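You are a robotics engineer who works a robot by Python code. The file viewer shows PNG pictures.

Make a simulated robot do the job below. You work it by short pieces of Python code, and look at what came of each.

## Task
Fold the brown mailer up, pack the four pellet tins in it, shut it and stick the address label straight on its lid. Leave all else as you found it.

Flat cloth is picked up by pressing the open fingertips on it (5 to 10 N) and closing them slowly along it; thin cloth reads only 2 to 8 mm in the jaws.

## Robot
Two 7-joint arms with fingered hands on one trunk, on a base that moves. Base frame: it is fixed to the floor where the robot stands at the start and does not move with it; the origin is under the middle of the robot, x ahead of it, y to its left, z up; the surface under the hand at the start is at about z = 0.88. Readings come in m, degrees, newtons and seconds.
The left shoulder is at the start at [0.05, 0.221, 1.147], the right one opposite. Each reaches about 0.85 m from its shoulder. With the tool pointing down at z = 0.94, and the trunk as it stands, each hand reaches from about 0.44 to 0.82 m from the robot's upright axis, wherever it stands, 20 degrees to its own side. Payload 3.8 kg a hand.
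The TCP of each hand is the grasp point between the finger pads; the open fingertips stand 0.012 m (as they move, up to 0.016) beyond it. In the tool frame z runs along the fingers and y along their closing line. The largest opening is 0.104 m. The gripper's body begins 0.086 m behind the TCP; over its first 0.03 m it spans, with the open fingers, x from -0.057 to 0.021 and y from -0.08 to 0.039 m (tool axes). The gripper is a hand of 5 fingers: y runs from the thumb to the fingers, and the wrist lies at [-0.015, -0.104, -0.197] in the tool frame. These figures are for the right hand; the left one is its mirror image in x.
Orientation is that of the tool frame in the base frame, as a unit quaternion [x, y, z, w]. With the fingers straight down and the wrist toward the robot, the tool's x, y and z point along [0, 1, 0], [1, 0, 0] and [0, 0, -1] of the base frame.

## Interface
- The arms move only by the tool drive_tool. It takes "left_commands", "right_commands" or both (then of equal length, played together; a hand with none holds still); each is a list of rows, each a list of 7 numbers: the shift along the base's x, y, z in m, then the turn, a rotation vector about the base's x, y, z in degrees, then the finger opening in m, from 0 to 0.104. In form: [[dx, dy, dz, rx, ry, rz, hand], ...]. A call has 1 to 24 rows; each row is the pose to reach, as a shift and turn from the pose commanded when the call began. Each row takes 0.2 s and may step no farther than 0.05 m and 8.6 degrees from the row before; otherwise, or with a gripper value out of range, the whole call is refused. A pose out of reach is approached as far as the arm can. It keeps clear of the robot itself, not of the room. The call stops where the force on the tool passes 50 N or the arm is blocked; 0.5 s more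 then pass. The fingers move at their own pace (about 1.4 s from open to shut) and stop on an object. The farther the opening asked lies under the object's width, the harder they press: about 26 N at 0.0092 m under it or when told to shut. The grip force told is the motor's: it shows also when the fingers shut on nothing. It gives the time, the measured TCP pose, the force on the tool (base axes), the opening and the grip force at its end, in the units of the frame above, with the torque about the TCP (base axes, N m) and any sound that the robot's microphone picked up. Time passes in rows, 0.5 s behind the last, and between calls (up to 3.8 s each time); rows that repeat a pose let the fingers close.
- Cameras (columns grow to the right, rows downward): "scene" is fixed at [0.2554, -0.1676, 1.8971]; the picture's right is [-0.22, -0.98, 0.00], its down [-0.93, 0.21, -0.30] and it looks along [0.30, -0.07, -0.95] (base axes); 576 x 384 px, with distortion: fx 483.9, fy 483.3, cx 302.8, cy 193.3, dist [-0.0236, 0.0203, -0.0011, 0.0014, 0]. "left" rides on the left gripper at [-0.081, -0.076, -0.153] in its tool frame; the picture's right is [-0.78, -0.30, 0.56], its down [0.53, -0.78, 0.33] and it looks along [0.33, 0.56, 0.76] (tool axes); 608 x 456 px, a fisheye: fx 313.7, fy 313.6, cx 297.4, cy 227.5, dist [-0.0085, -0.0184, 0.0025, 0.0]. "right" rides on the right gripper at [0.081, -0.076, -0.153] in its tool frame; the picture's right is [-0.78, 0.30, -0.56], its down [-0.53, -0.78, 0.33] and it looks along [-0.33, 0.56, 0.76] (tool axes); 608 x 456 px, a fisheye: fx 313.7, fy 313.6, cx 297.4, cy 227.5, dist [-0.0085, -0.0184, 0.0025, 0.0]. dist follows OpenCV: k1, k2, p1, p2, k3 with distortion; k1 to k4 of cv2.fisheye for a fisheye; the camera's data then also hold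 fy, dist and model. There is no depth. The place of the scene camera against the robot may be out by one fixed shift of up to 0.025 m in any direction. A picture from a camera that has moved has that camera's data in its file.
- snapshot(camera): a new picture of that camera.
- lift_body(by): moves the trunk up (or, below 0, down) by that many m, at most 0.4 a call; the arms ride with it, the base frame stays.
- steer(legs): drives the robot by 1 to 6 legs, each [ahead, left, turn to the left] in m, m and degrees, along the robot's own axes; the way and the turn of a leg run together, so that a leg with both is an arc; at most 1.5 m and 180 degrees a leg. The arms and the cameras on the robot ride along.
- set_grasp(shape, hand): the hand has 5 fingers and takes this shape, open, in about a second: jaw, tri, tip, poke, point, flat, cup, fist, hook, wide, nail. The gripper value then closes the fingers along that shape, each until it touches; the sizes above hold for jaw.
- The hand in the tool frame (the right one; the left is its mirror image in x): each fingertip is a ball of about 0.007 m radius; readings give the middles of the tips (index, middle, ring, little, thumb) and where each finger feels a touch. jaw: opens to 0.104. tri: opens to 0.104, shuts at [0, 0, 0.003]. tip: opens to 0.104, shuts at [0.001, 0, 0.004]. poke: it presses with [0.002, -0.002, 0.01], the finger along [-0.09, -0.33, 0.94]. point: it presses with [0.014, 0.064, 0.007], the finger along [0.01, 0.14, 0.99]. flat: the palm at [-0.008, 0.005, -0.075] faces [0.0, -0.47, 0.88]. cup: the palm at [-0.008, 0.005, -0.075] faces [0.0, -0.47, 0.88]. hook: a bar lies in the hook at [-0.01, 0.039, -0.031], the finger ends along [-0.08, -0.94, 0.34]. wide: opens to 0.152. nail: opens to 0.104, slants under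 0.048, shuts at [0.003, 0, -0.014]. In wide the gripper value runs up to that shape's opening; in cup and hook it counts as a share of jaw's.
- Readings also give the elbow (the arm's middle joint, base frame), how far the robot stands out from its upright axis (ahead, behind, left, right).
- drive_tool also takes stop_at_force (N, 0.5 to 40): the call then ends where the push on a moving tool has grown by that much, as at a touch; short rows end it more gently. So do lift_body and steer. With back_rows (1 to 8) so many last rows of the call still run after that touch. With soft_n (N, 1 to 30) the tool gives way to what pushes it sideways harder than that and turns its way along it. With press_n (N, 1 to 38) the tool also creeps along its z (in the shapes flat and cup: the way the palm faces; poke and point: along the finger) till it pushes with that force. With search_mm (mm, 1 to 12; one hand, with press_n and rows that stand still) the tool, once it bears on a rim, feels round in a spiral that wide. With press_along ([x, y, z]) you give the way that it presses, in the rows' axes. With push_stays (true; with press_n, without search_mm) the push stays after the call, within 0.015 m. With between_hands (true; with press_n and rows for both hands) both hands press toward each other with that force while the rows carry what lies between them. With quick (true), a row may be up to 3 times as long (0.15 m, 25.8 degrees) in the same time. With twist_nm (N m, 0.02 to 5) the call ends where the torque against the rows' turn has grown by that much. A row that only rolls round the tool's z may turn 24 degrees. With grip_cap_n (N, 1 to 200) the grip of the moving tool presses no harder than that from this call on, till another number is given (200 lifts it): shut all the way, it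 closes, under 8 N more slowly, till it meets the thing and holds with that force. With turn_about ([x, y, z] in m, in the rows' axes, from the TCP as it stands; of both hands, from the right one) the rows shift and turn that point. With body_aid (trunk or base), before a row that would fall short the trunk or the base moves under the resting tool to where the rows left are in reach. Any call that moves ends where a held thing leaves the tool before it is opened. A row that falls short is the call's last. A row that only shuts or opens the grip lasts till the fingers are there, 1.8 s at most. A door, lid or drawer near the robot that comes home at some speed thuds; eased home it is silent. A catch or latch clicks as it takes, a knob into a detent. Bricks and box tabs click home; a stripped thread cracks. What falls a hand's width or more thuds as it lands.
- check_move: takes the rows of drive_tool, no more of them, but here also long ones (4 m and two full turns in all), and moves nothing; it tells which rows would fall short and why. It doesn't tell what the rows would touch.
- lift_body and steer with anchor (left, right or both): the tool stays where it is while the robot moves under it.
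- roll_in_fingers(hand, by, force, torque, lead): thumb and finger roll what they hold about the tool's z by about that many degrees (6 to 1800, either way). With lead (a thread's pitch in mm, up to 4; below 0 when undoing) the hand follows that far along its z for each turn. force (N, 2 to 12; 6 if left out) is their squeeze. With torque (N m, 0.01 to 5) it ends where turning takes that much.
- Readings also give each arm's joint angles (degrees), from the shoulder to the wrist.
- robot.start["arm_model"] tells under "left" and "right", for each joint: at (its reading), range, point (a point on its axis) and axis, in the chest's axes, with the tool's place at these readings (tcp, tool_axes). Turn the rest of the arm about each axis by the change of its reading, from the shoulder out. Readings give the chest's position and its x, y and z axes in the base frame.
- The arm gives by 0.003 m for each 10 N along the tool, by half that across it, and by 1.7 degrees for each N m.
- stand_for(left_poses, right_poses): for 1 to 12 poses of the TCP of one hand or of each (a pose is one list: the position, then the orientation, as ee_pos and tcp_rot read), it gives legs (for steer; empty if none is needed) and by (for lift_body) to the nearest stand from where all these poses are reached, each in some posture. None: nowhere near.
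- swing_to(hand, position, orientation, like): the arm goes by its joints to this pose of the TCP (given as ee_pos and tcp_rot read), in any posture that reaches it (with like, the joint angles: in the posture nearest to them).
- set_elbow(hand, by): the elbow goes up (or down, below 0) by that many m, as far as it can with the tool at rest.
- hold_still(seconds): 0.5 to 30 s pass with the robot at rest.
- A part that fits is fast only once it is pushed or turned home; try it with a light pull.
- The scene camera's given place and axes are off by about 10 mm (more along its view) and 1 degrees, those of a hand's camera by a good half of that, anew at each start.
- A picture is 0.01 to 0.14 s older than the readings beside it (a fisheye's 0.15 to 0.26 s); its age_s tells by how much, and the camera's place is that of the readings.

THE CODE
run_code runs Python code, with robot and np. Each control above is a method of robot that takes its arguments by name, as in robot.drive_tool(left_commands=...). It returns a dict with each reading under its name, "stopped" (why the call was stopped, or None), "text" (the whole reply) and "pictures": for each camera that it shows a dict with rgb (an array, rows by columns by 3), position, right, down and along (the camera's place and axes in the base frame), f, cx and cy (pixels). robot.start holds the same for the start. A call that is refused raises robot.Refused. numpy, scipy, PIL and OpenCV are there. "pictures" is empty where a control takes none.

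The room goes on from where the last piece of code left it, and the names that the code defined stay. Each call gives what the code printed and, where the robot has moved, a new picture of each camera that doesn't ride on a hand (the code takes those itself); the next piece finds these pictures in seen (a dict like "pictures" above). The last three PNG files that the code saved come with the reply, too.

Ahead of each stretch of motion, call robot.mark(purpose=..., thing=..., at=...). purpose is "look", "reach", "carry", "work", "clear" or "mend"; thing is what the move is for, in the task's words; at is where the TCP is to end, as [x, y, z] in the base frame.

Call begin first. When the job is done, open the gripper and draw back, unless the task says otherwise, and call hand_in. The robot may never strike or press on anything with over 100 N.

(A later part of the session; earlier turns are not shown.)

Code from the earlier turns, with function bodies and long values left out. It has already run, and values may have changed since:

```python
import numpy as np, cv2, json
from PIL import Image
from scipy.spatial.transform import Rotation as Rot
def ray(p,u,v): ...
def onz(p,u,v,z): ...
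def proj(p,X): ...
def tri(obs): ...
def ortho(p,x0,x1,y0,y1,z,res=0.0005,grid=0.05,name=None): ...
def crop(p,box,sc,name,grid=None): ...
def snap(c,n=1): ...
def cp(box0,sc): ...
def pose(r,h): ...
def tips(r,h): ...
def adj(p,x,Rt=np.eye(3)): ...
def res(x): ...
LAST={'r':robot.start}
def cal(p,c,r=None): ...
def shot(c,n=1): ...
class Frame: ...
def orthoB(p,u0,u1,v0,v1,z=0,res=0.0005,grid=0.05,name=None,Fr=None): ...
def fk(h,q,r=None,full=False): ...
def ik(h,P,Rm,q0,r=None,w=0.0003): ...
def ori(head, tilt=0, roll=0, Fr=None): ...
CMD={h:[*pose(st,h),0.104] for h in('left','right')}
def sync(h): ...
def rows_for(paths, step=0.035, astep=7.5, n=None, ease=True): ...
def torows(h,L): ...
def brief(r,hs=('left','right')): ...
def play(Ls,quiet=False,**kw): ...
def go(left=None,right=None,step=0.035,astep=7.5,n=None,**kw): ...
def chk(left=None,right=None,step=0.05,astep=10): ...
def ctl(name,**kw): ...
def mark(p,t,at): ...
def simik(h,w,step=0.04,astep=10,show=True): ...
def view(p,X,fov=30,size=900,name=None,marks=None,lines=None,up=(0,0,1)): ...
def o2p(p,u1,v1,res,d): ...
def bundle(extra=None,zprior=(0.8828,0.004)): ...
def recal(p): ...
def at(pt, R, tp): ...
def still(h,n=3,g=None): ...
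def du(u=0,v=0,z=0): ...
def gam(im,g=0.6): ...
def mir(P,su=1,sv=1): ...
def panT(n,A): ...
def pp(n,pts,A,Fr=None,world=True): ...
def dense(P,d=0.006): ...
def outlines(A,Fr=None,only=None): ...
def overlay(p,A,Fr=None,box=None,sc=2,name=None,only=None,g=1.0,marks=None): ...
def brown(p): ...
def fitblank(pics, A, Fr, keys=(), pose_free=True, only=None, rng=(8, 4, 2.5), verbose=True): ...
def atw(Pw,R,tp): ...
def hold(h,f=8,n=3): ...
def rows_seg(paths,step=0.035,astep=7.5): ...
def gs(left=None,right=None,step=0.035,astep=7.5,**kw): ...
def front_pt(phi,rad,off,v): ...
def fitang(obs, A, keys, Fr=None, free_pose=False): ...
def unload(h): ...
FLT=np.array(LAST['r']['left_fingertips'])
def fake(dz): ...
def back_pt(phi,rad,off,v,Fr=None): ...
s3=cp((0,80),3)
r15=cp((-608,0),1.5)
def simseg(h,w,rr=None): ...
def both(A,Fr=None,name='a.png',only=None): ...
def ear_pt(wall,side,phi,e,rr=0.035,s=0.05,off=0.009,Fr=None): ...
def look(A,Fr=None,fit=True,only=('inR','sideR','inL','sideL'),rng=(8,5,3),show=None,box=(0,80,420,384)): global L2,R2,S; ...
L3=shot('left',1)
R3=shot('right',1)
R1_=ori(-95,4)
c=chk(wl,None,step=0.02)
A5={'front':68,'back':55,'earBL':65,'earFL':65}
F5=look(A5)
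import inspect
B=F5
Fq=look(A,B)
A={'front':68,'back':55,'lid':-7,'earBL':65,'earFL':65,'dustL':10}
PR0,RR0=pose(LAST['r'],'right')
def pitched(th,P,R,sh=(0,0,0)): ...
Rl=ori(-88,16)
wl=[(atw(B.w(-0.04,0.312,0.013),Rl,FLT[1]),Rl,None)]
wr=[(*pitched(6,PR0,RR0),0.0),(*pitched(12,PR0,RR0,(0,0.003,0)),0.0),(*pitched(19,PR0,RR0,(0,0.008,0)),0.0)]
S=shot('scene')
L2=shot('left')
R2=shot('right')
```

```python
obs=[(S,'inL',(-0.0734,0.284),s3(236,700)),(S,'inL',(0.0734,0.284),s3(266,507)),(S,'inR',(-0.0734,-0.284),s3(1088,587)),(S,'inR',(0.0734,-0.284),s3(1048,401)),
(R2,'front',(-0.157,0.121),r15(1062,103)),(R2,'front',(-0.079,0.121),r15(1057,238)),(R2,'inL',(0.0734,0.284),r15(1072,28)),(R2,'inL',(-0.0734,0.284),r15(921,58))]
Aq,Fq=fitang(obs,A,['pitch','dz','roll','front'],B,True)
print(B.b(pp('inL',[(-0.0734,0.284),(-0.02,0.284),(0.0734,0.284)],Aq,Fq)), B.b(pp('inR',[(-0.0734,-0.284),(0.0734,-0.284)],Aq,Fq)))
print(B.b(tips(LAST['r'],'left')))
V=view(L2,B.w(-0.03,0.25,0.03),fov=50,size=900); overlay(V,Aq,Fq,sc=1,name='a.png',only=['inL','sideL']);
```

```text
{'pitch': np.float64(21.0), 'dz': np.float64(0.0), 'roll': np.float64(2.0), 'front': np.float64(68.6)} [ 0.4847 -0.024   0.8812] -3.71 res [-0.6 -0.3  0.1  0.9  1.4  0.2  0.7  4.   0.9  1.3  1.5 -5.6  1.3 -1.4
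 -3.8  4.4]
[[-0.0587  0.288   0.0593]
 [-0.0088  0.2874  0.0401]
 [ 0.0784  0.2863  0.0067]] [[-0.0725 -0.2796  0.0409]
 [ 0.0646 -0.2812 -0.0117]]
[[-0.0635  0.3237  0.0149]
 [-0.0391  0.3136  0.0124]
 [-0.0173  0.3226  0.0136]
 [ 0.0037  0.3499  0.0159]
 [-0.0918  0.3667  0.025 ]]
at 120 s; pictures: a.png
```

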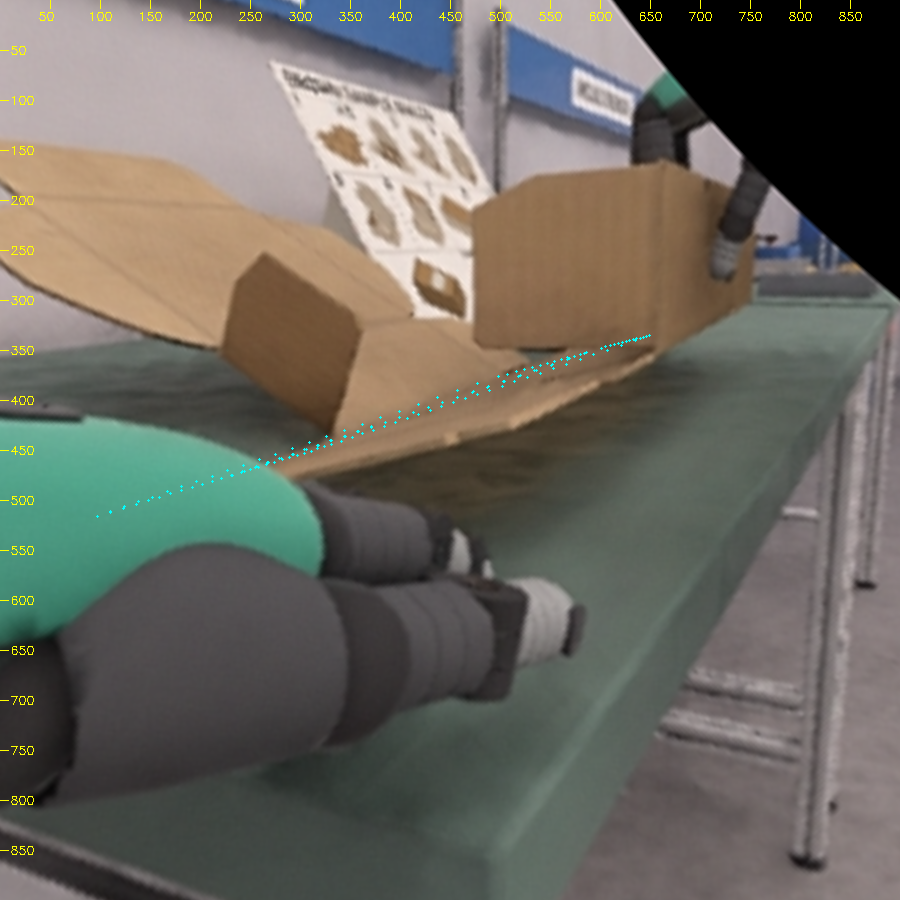

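```python
wl=[(atw(B.w(-0.04,0.252,0.0125),Rl,FLT[1]),Rl,None)]
mark('reach','brown mailer',wl[-1][0])
r=gs(left=wl,step=0.02,stop_at_force=None) if False else gs(left=wl,step=0.02)
wr=[(*pitched(10,PR0,RR0,(0,0.008,0)),0.0),(*pitched(1,PR0,RR0,(0.001,0.008,0)),0.0)]
mark('work','brown mailer',wr[-1][0])
r=gs(right=wr,step=0.015)
r=hold('right',12,3)
A={'front':68,'back':55,'lid':-7,'earBL':65,'earFL':65,'dustL':10,'sideL':8}
Fq=look(A,B,only=('inR','sideR','inL','sideL'))
```

```text
t 121.1 stopped: None
  left box [-0.0544  0.3481 -0.0369] err [ 0.3984  0.1895 -0.7052] ang 0.3 F [-0.289  -0.2156 -0.2   ] w 0.0962 gf 0.0 q [42.9, 53.6, -54.4, 57.8, 124.1, -80.1, -107.4]
  right box [-0.0715 -0.0193  0.0838] err [ 1.3729  0.8741 -3.4815] ang 0.8 F [0.2732 0.5151 0.2   ] w 0.0001 gf 26.1 q [28.1, 23.6, -44.6, 123.8, 13.5, -98.8, 49.5]
  | right_touch: [[0.0055, 0.0025, 0.0042], [-0.0096, 0.0004, 0.0028], [-0.0271, -0.0015, -0.0004], -, [-0.0002, -0.0013, 0.0023]]
  | left joints allow a turn about the tool's z of: [80.0, -70.0]
t 122.4 stopped: None
  left box [-0.0545  0.3481 -0.0369] err [ 0.2984  0.2895 -0.7052] ang 0.3 F [ 0.2472 -0.8882 -1.7   ] w 0.0962 gf 0.0 q [42.9, 53.7, -54.3, 57.7, 124.1, -80.1, -107.5]
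  right box [-0.0909 -0.0187  0.0345] err [ 0.5766  1.4958 -1.596 ] ang 0.6 F [-0.7725 -0.5415  0.9   ] w 0.0001 gf 25.8 q [16.9, 32.6, -56.7, 128.7, -14.1, -81.1, 61.2]
  | left_touch: [-, -, [0.0306, 0.0798, -0.0539], -, -]
  | right_touch: [[0.0059, 0.0021, 0.0039], [-0.0103, -0.0003, 0.0024], [-0.0255, -0.0026, 0.0009], -, [-0.0011, -0.0014, 0.0023]]
  | right joints allow a turn about the tool's z of: [70.0, -270.0]
t 123.4 stopped: None
  left box [-0.0547  0.348  -0.0367] err [ 0.0984  0.1895 -0.5052] ang 0.3 F [-0.0845  1.5978  0.5   ] w 0.0962 gf 0.1 q [43.0, 53.4, -54.3, 57.4, 124.1, -80.3, -107.6]
  right box [-0.0918 -0.0185  0.0329] err [-0.3234  1.6958 -3.196 ] ang 0.4 F [-1.6655 -2.5915 11.1   ] w 0.0001 gf 25.9 q [16.7, 32.5, -56.9, 128.3, -14.6, -80.5, 61.5]
  | left_mean force: [0.05, 0.47, -0.72]
  | left_touch: [-, [0.0102, 0.0814, -0.0574], -, -, -]
  | right_mean force: [-1.31, -1.21, 8.52]
  | right_still pressing with: 12
  | right_touch: [[0.0066, 0.002, 0.0039], [-0.01, -0.0002, 0.0024], [-0.0268, -0.0018, -0.0007], -, [-0.0015, -0.0028, 0.0017]]
  | right joints allow a turn about the tool's z of: [80.0, -270.0]
fit [ 0.4826 -0.0263  0.8812] -4.78 {} n 102 med 0.69
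at 123 s; pictures: scene, a.png, b.png
```

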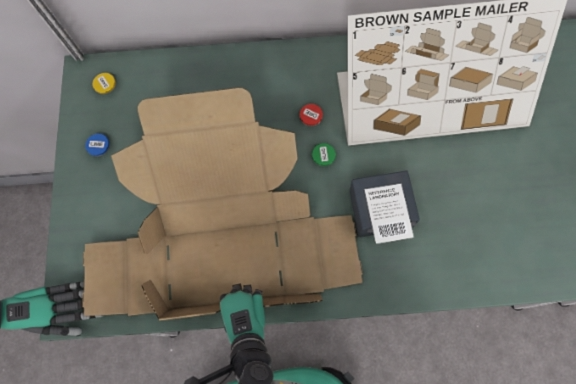

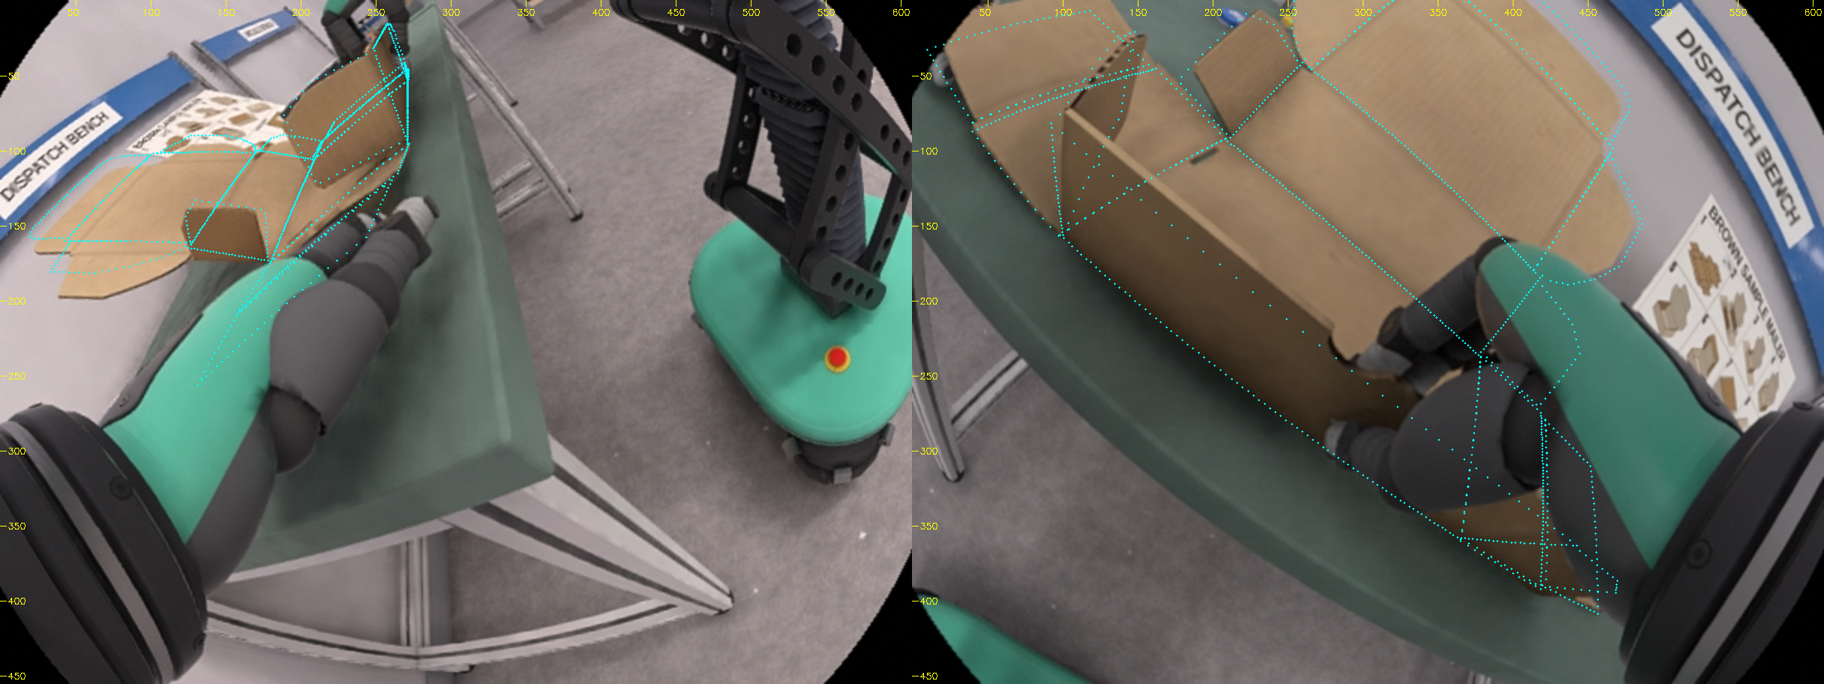

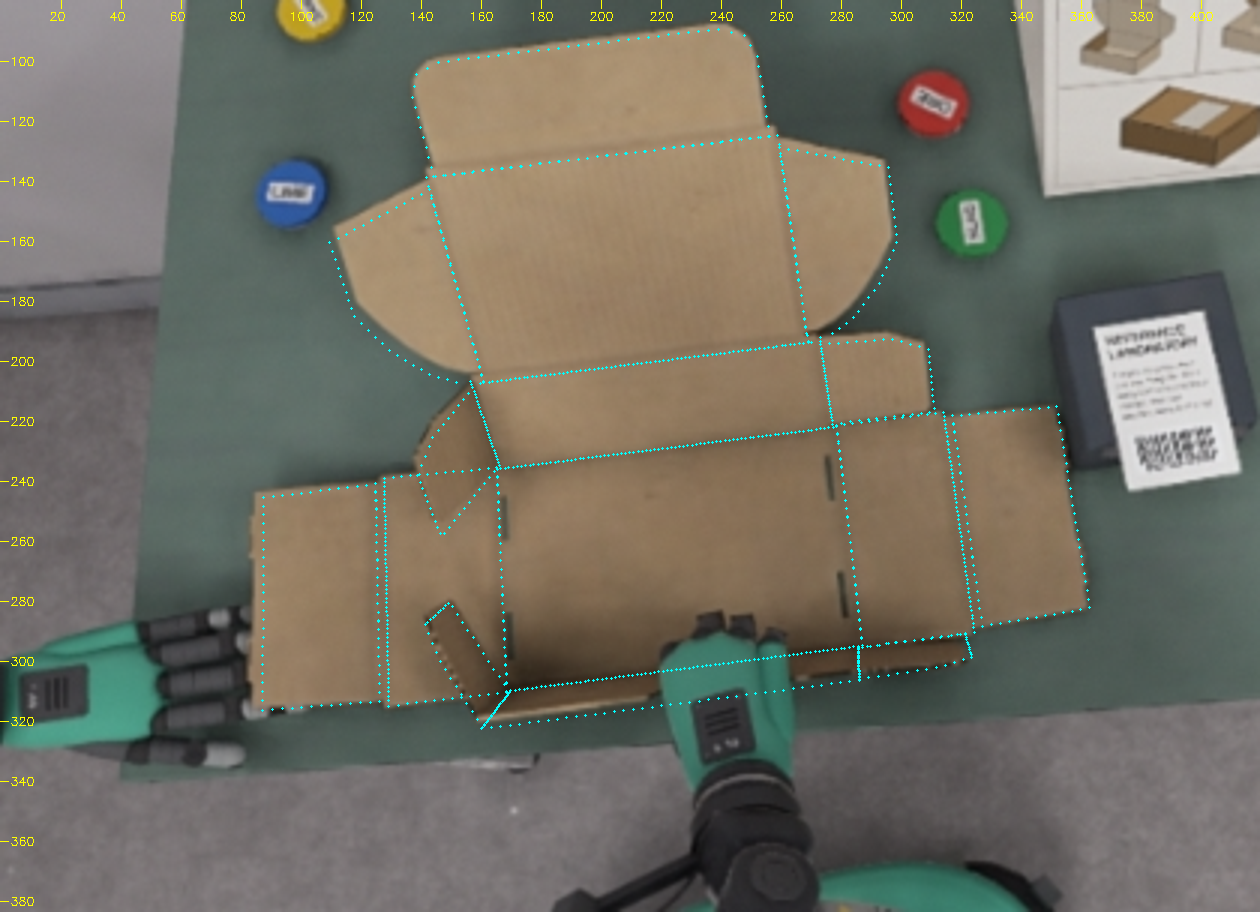

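```python
Aq,Fq=fitblank([S],A,Fq,keys=('sideL',),only=('inR','sideR','inL','sideL'),rng=(5,3,2))
B=Fq
def side_pt(side,phi,rho,off=0.0085,u=0.0,Fr=None):
    sv=1 if side=='L' else -1; a=np.radians(phi)
    return (Fr or B).w(u,sv*(0.1235+rho*np.cos(a)+off*np.sin(a)),rho*np.sin(a)-off*np.cos(a))
print(B.b(tips(LAST['r'],'left')))
wl=[]
for ph,rho,uu,tl in [(20,.128,-.037,16),(35,.126,-.032,16),(50,.124,-.026,15),(65,.122,-.02,14),(77,.122,-.016,13),(88,.122,-.013,12)]:
    R_=ori(-88,tl); wl.append((atw(side_pt('L',ph,rho,u=uu),R_,FLT[1]),R_,None))
simseg('left',wl)
mark('work','brown mailer',wl[-1][0])
r=gs(left=wl,step=0.018)
A.update(sideL=86,earFL=88,earBL=88,back=50,front=72)
Fq=look(A,B,only=('inR','sideR'))
```

```text
fit [ 0.4809 -0.0256  0.8812] -4.29 {'sideL': np.float64(23.4)} n 113 med 0.4
[[-0.0699  0.2591  0.0138]
 [-0.0448  0.2488  0.0104]
 [-0.0236  0.2598  0.0127]
 [-0.0043  0.2868  0.0149]
 [-0.0992  0.3013  0.0238]]
[-0.052  0.343 -0.013] [  46.   53.  -54.   58.  123.  -83. -105.] 0.0000 0.0 elb [0.165 0.441 1.133] ws 0.571
[-0.047  0.327  0.017] [  47.   56.  -54.   64.  124.  -82. -100.] 0.0000 0.0 elb [0.162 0.448 1.143] ws 0.557
[-0.041  0.306  0.042] [ 49.  57. -54.  71. 123. -80. -94.] 0.0000 0.0 elb [0.161 0.452 1.15 ] ws 0.540
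[-0.035  0.28   0.062] [ 51.  57. -54.  76. 121. -78. -88.] 0.0000 0.0 elb [0.165 0.452 1.154] ws 0.526
[-0.031  0.257  0.073] [ 52.  56. -55.  79. 119. -76. -83.] 0.0000 0.0 elb [0.17  0.449 1.156] ws 0.516
[-0.028  0.235  0.08 ] [ 53.  55. -56.  82. 117. -74. -79.] 0.0000 0.0 elb [0.176 0.445 1.156] ws 0.507
t 127.0 stopped: None
  left box [-0.0266  0.2363  0.0787] err [ 1.3527  0.992  -1.0704] ang 0.4 F [-0.1521  0.6906 -0.1   ] w 0.0962 gf 0.1 q [52.5, 54.4, -55.0, 81.5, 116.4, -74.9, -79.7]
  right box [-0.0904 -0.0221  0.0325] err [ 0.1  0.1 -0.4] ang 0.1 F [-2.9368  0.3814 10.9   ] w 0.0001 gf 26.0 q [16.5, 32.6, -56.9, 128.1, -14.7, -80.1, 61.7]
  | left_touch: [-, [0.0062, 0.1156, -0.0197], -, -, -]
  | right_still pressing with: 12
  | right_touch: [[0.0065, 0.0021, 0.0037], [-0.0107, 0.0005, 0.0026], [-0.0266, -0.0031, -0.0014], -, [-0.0006, -0.0027, 0.0029]]
  | left joints allow a turn about the tool's z of: [110.0, -220.0]
fit [ 0.4809 -0.0266  0.8812] -4.58 {} n 53 med 0.61
at 127 s; pictures: scene, a.png, b.png
```

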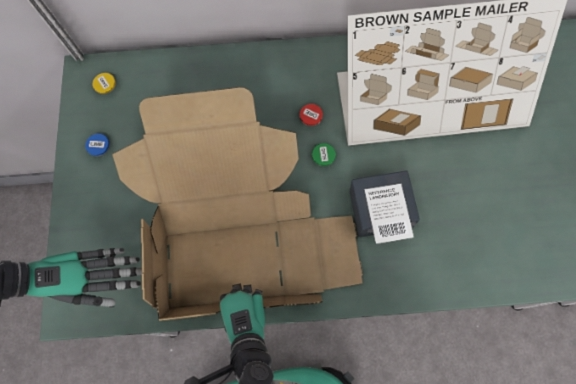

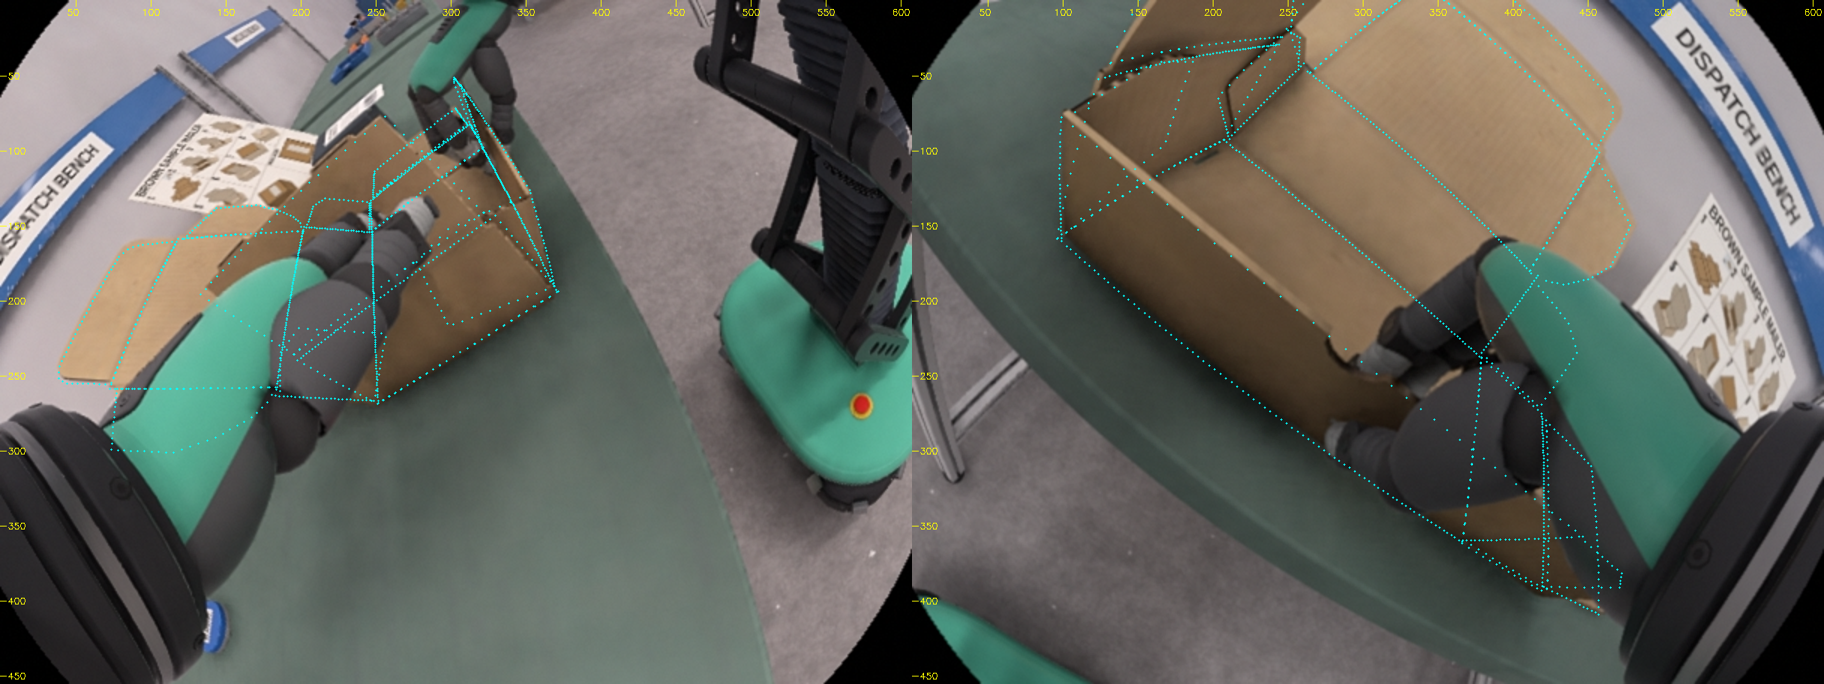

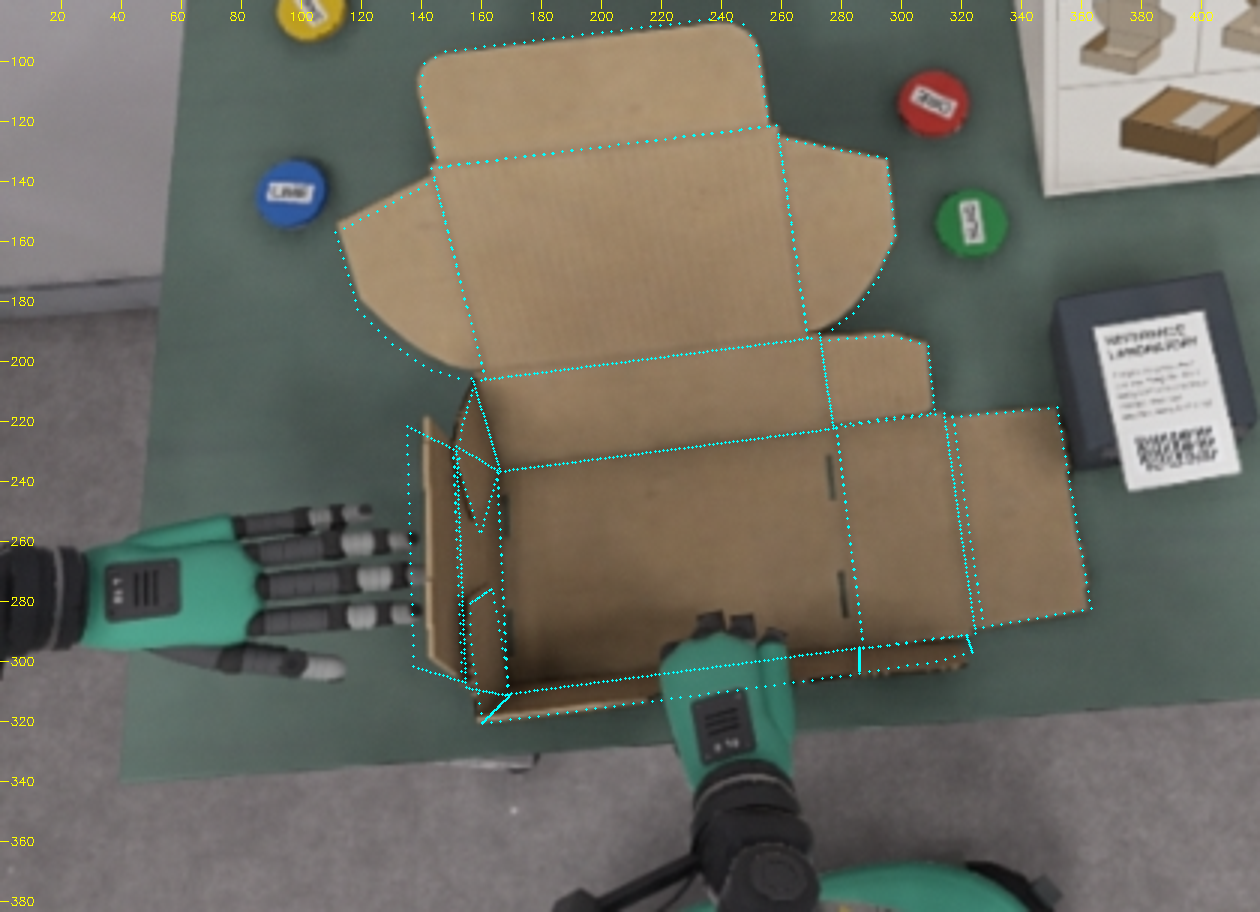

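```python
B=Frame(0.4809,-0.0260,-4.4,0.8812)
PR1,RR1=pose(LAST['r'],'right'); print(B.b(PR1))
def about(P,R,c,ax,deg):
    Q=Rot.from_rotvec(np.array(ax)*np.radians(deg)).as_matrix(); return c+Q@(P-c),Q@R
wr=[(*about(PR1,RR1,B.w(-0.079,0,0),B.R[:,1],d),0.0) for d in (7,14,20,20)]
simseg('right',wr)
mark('work','brown mailer',wr[-1][0])
r=gs(right=wr,step=0.01,astep=4,press_n=12,press_along=[0,0,-1],push_stays=True)
A.update(sideL=84,topL=6,inL=6,front=90)
Fq=look(A,B,only=('inR','sideR'))
```

```text
[-0.0904 -0.0218  0.0325]
[-0.086 -0.022  0.034] [ 19.  30. -53. 126.  -4. -84.  58.] 0.0000 0.0 elb [ 0.113 -0.349  1.016] ws 0.335
[-0.082 -0.022  0.034] [ 22.  28. -50. 123.   5. -88.  55.] 0.0000 0.0 elb [ 0.127 -0.339  1.017] ws 0.347
[-0.079 -0.022  0.034] [ 24.  26. -47. 120.  12. -91.  52.] 0.0000 0.0 elb [ 0.139 -0.33   1.019] ws 0.362
[-0.079 -0.022  0.034] [ 24.  26. -47. 120.  12. -91.  52.] 0.0000 0.0 elb [ 0.139 -0.33   1.019] ws 0.362
t 128.8 stopped: None
  left box [-0.0268  0.2362  0.0788] err [ 1.5527  0.492  -0.9704] ang 0.4 F [ 0.2991  1.3269 -0.5   ] w 0.0962 gf 0.0 q [52.6, 54.4, -55.1, 81.9, 116.1, -74.7, -79.4]
  right box [-0.0786 -0.0217  0.0348] err [0.032  0.1055 0.363 ] ang 0.2 F [-2.0708 -0.4602 12.4   ] w 0.0001 gf 26.0 q [23.8, 26.0, -47.1, 120.2, 12.1, -90.8, 51.7]
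  | left_touch: [-, [0.0061, 0.112, -0.017], -, -, -]
  | right_still pressing with: 12
  | right_touch: [[0.0061, 0.0012, 0.0043], [-0.0104, -0.0011, 0.0039], [-0.0261, -0.0035, -0.0001], -, [-0.0006, -0.003, 0.0016]]
  | right joints allow a turn about the tool's z of: [40.0, -230.0]
fit [ 0.4755 -0.0261  0.8812] -3.42 {} n 66 med 0.5
at 129 s; pictures: scene, a.png, b.png
```

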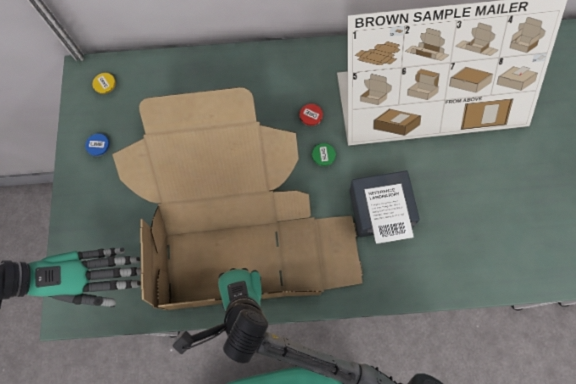

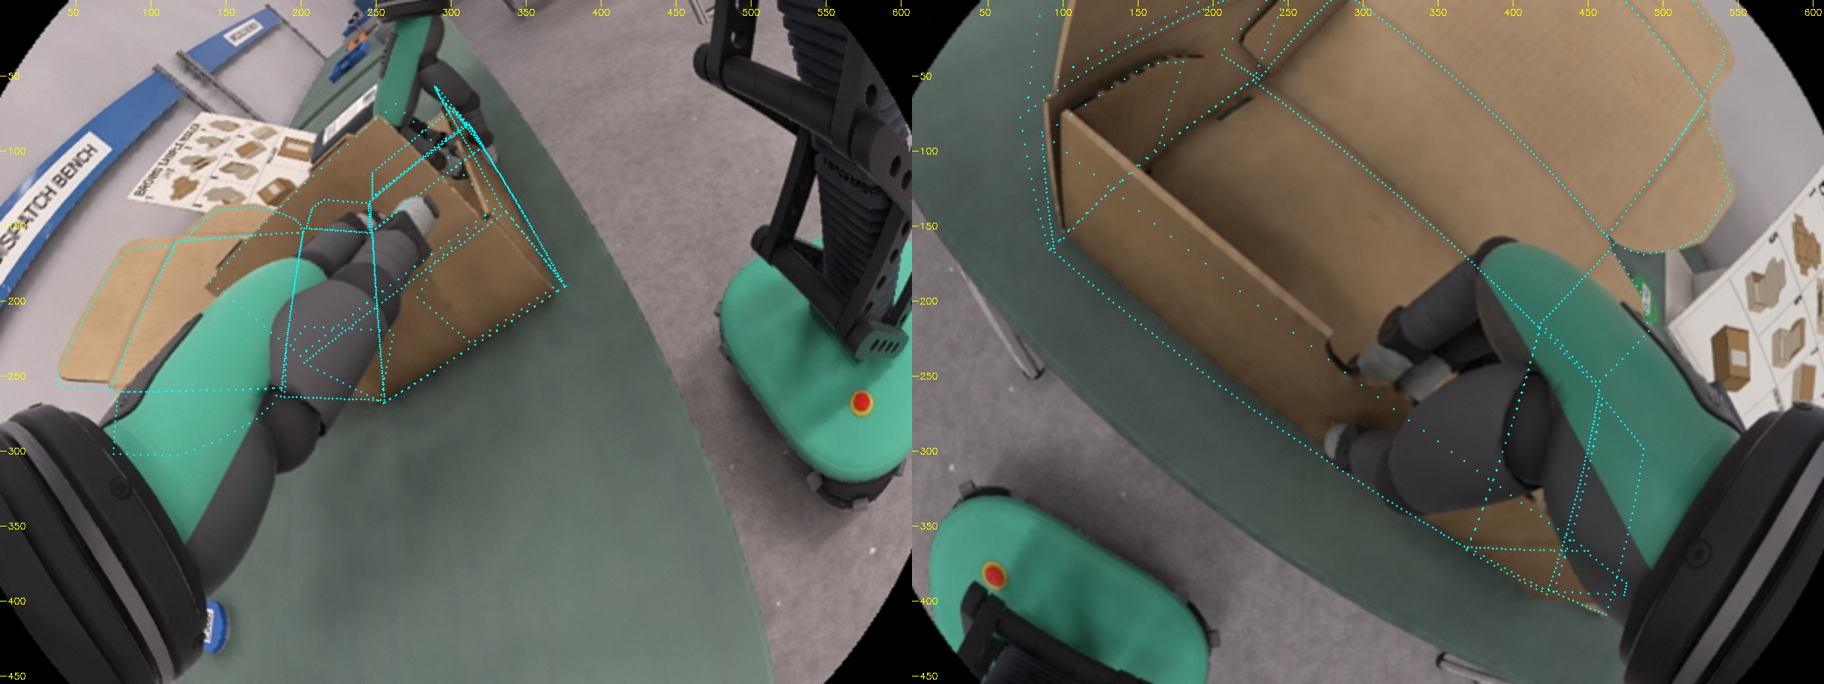

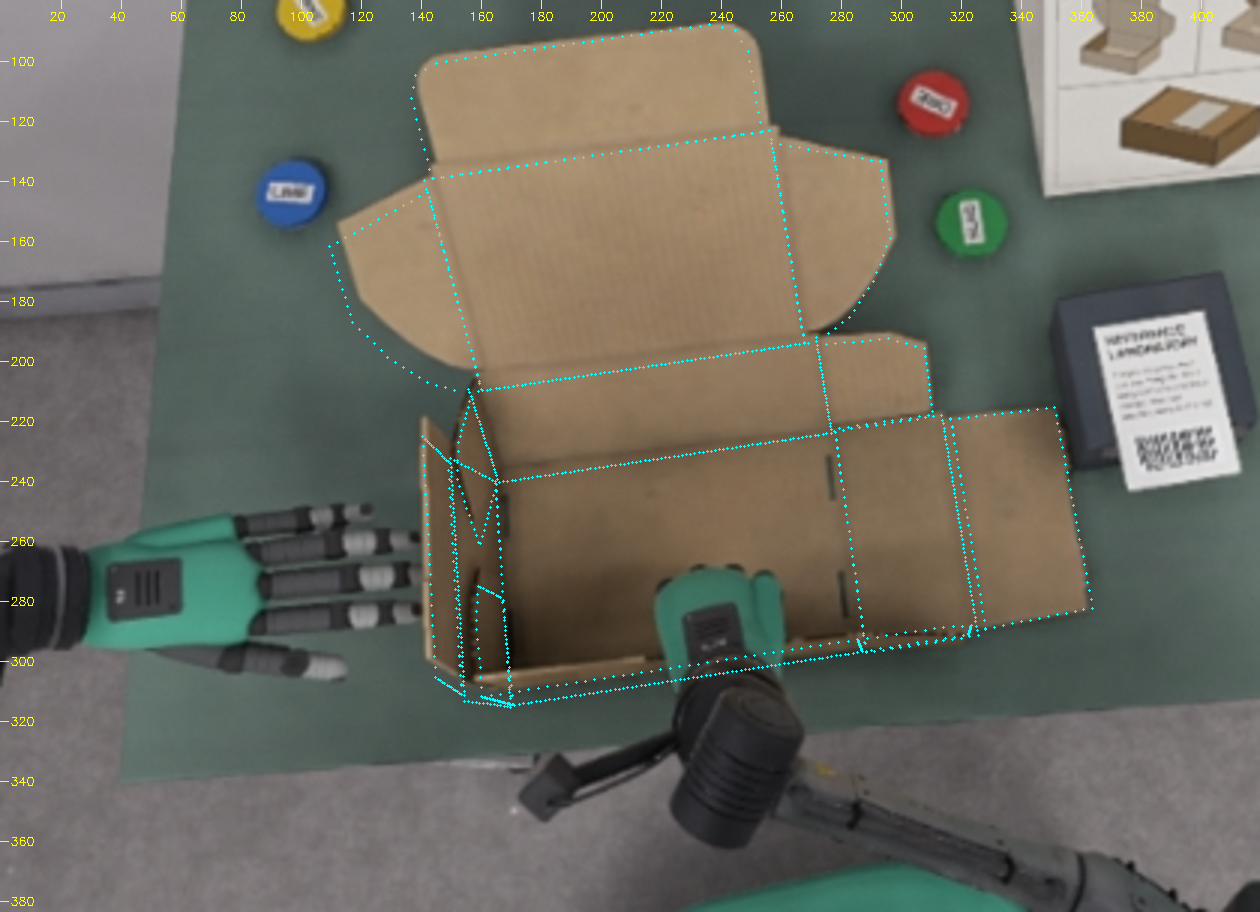

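```python
def JT(h,g):  # middle fingertip of the jaw in the tool frame
    return np.array([0.011 if h=='left' else -0.011,0.007+g/2,0.004+0.004*np.sin(np.pi*min(g,0.104)/0.104)])
def flap_pt(side,phi,psi,rho,u=0.0,off=0.0085,Fr=None):
    sv=1 if side=='L' else -1; a=(psi-phi)/2
    return pp('in'+side,[(u,sv*(0.208+rho),-off)],{'side'+side:phi,'top'+side:a,'in'+side:a},Fr or B)[0]
wl=[]
for phi,psi,rho,uu,tl,g in [(74,80,.046,-.005,24,.104),(86,100,.05,.006,34,.10),(89,122,.05,.012,40,.09),(90,142,.05,.014,43,.08),(90,158,.05,.014,45,.072)]:
    R_=ori(-90,tl); wl.append((atw(flap_pt('L',phi,psi,rho,uu),R_,JT('left',g)),R_,g))
    print(B.b(flap_pt('L',phi,psi,rho,uu)).round(3), B.b(wl[-1][0]+R_@np.array([0,-0.008-g/2,0.004])).round(3))
simseg('left',wl)
mark('work','brown mailer',wl[-1][0])
r=ctl('set_grasp',shape='jaw',hand='left')
CMD['left'][2]=0.104
print(B.b(tips(r,'left')))
A.update(sideL=66,topL=2,inL=2)
Fq=look(A,B,fit=False)
```

```text
[-0.005  0.163  0.125] [-0.016  0.272  0.077]
[0.006 0.128 0.135] [-0.005  0.224  0.071]
[0.012 0.104 0.131] [0.001 0.185 0.065]
[0.014 0.087 0.121] [0.003 0.158 0.059]
[0.014 0.077 0.11 ] [0.003 0.141 0.051]
[-0.016  0.218  0.105] [ 52.  50. -51.  74. 125. -79. -86.] 0.0000 0.0 elb [0.187 0.43  1.144] ws 0.531
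[-0.005  0.178  0.107] [ 49.  44. -49.  70. 131. -79. -89.] 0.0000 0.0 elb [0.198 0.408 1.124] ws 0.543
[0.001 0.147 0.102] [ 48.  40. -48.  66. 134. -78. -92.] 0.0000 0.0 elb [0.204 0.39  1.11 ] ws 0.552
[0.003 0.126 0.094] [ 47.  36. -47.  65. 135. -77. -94.] 0.0000 0.0 elb [0.207 0.377 1.1  ] ws 0.556
[0.003 0.113 0.085] [ 46.  34. -47.  63. 135. -77. -96.] 0.0000 0.0 elb [0.208 0.367 1.092] ws 0.560
t 129.7 stopped: None
  left box [-0.0267  0.2363  0.0788] err [ 1.6527  0.592  -0.9704] ang 0.4 F [ 0.0997  0.0077 -0.2   ] w 0.0981 gf 0.1 q [52.6, 54.4, -55.1, 81.8, 116.0, -74.8, -79.4]
  right box [-0.0786 -0.0217  0.0348] err [0. 0. 0.] ang 0.0 F [-0.974  -0.3758 11.3   ] w 0.0001 gf 26.1 q [23.9, 26.0, -47.1, 120.2, 12.1, -90.8, 51.7]
  | left_touch: [-, [0.0101, 0.0726, -0.0424], -, -, -]
  | right_still pressing with: 12
  | right_touch: [[0.0063, 0.0011, 0.0036], [-0.0116, -0.0008, 0.003], [-0.0258, -0.0032, -0.0001], -, [-0.0002, -0.0029, 0.0022]]
[[-0.0305  0.1755  0.0892]
 [-0.0142  0.1759  0.0881]
 [ 0.0034  0.1721  0.0954]
 [ 0.02    0.1808  0.1145]
 [-0.0391  0.2861  0.0642]]
at 130 s; pictures: scene, a.png, b.png
```

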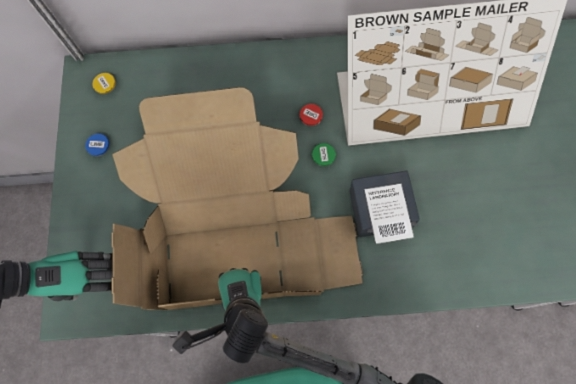

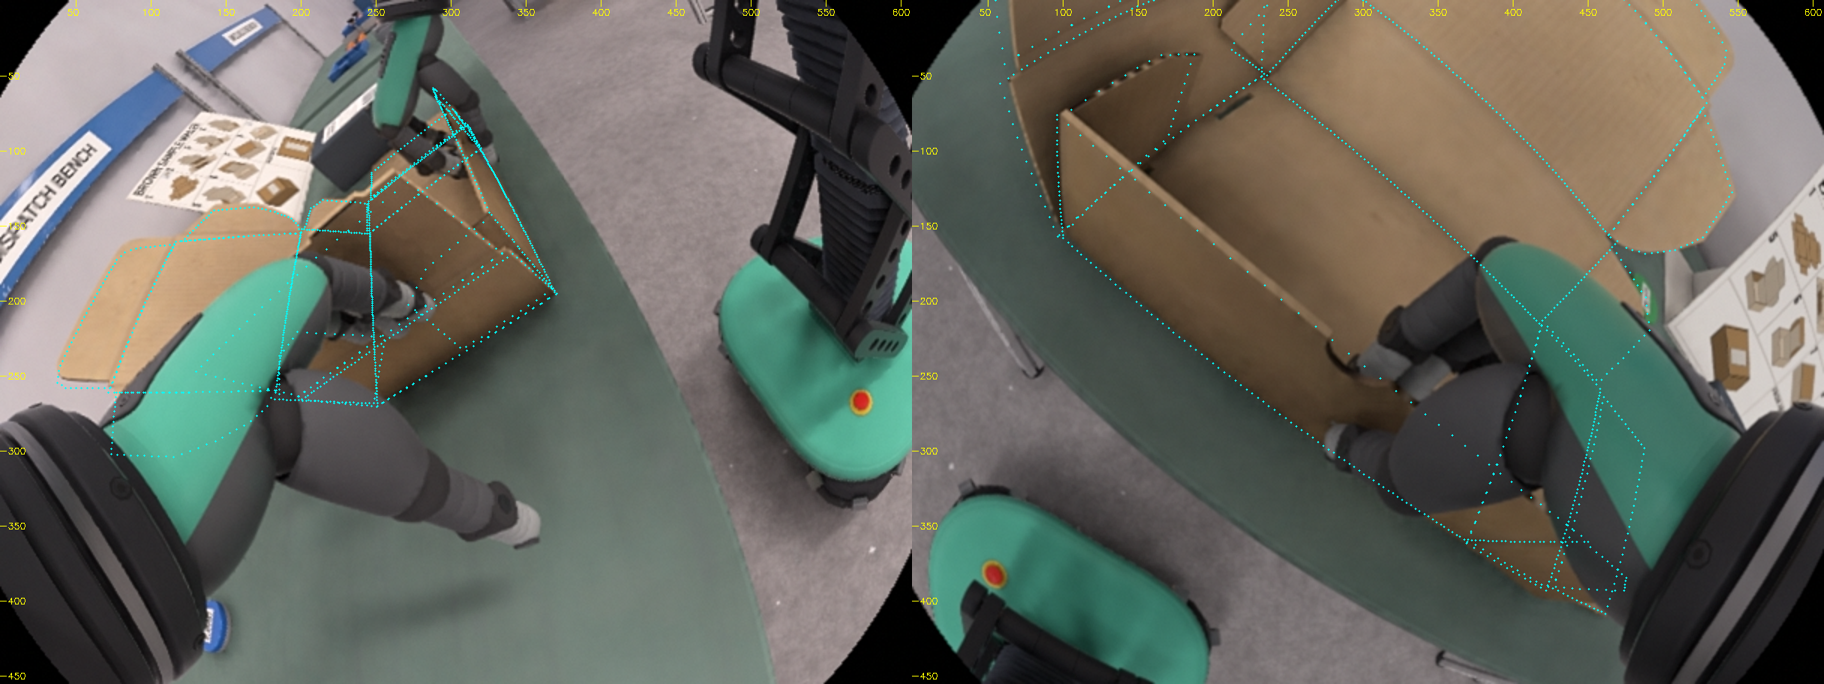

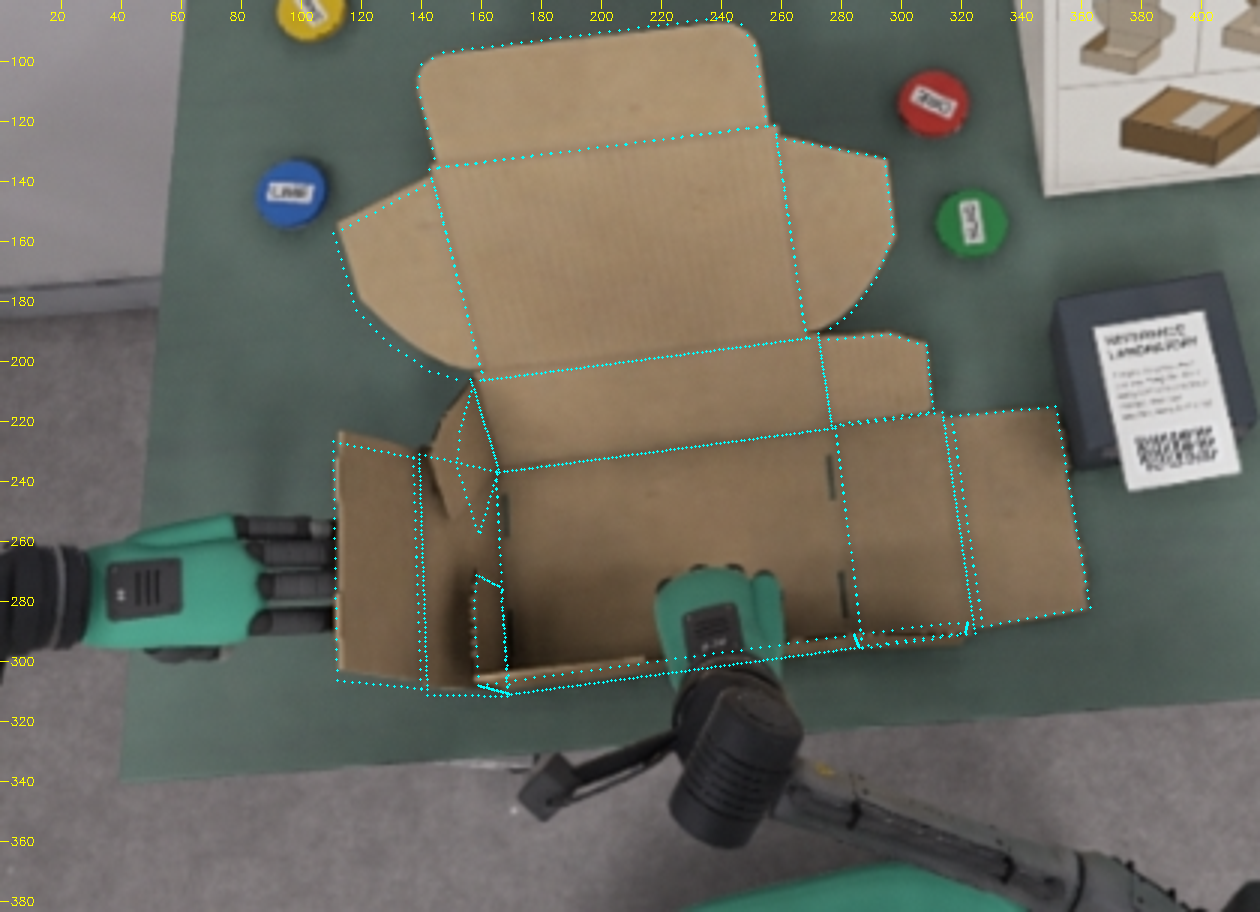

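```python
Aq,Fq=fitblank([S,L2,R2],A,B,keys=('sideL',),only=('inR','sideR','inL','sideL'),rng=(5,3,2))
if abs(Fq.yaw+4.7)<1 and np.linalg.norm(Fq.o-B.o)<0.004: B=Fq
wl=[]
for phi,psi,rho,uu,tl,g in [(74,80,.046,-.005,24,.104),(86,100,.05,.006,34,.10),(89,122,.05,.012,40,.09),(90,142,.05,.014,43,.08),(90,158,.05,.014,45,.072)]:
    R_=ori(-90,tl); wl.append((atw(flap_pt('L',phi,psi,rho,uu),R_,JT('left',g)),R_,g))
mark('work','brown mailer',wl[-1][0])
r=gs(left=wl,step=0.016)
print(B.b(tips(r,'left')))
A.update(sideL=90,topL=34,inL=34,earBL=108,earFL=90)
Fq=look(A,B,fit=False)
```

```text
fit [ 0.4822 -0.0266  0.8812] -5.31 {'sideL': np.float64(66.3)} n 167 med 0.57
t 132.8 stopped: None
  left box [0.0041 0.1125 0.086 ] err [ 1.0653 -0.1355  1.1638] ang 0.5 F [0.1299 2.9246 2.2   ] w 0.071 gf 0.1 q [47.8, 33.1, -49.1, 59.7, 136.5, -78.9, -96.8]
  right box [-0.0795 -0.0225  0.0347] err [ 0.1 -0.1 -0.1] ang 0.0 F [-0.2617 -0.426  12.    ] w 0.0001 gf 25.8 q [23.9, 26.0, -47.1, 120.3, 12.1, -90.9, 51.7]
  | left_touch: [-, [0.011, 0.0446, 0.0117], -, -, -]
  | right_still pressing with: 12
  | right_touch: [[0.0059, 0.0007, 0.0042], [-0.01, -0.0009, 0.0033], [-0.026, -0.0042, 0.0003], -, [-0.0007, -0.0031, 0.0023]]
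  | left joints allow a turn about the tool's z of: [80.0, -70.0]
[[-0.0024  0.0789  0.1152]
 [ 0.0146  0.079   0.1137]
 [ 0.0316  0.0816  0.1171]
 [ 0.0462  0.0906  0.1243]
 [ 0.0049  0.1411  0.0529]]
at 133 s; pictures: scene, a.png, b.png
```

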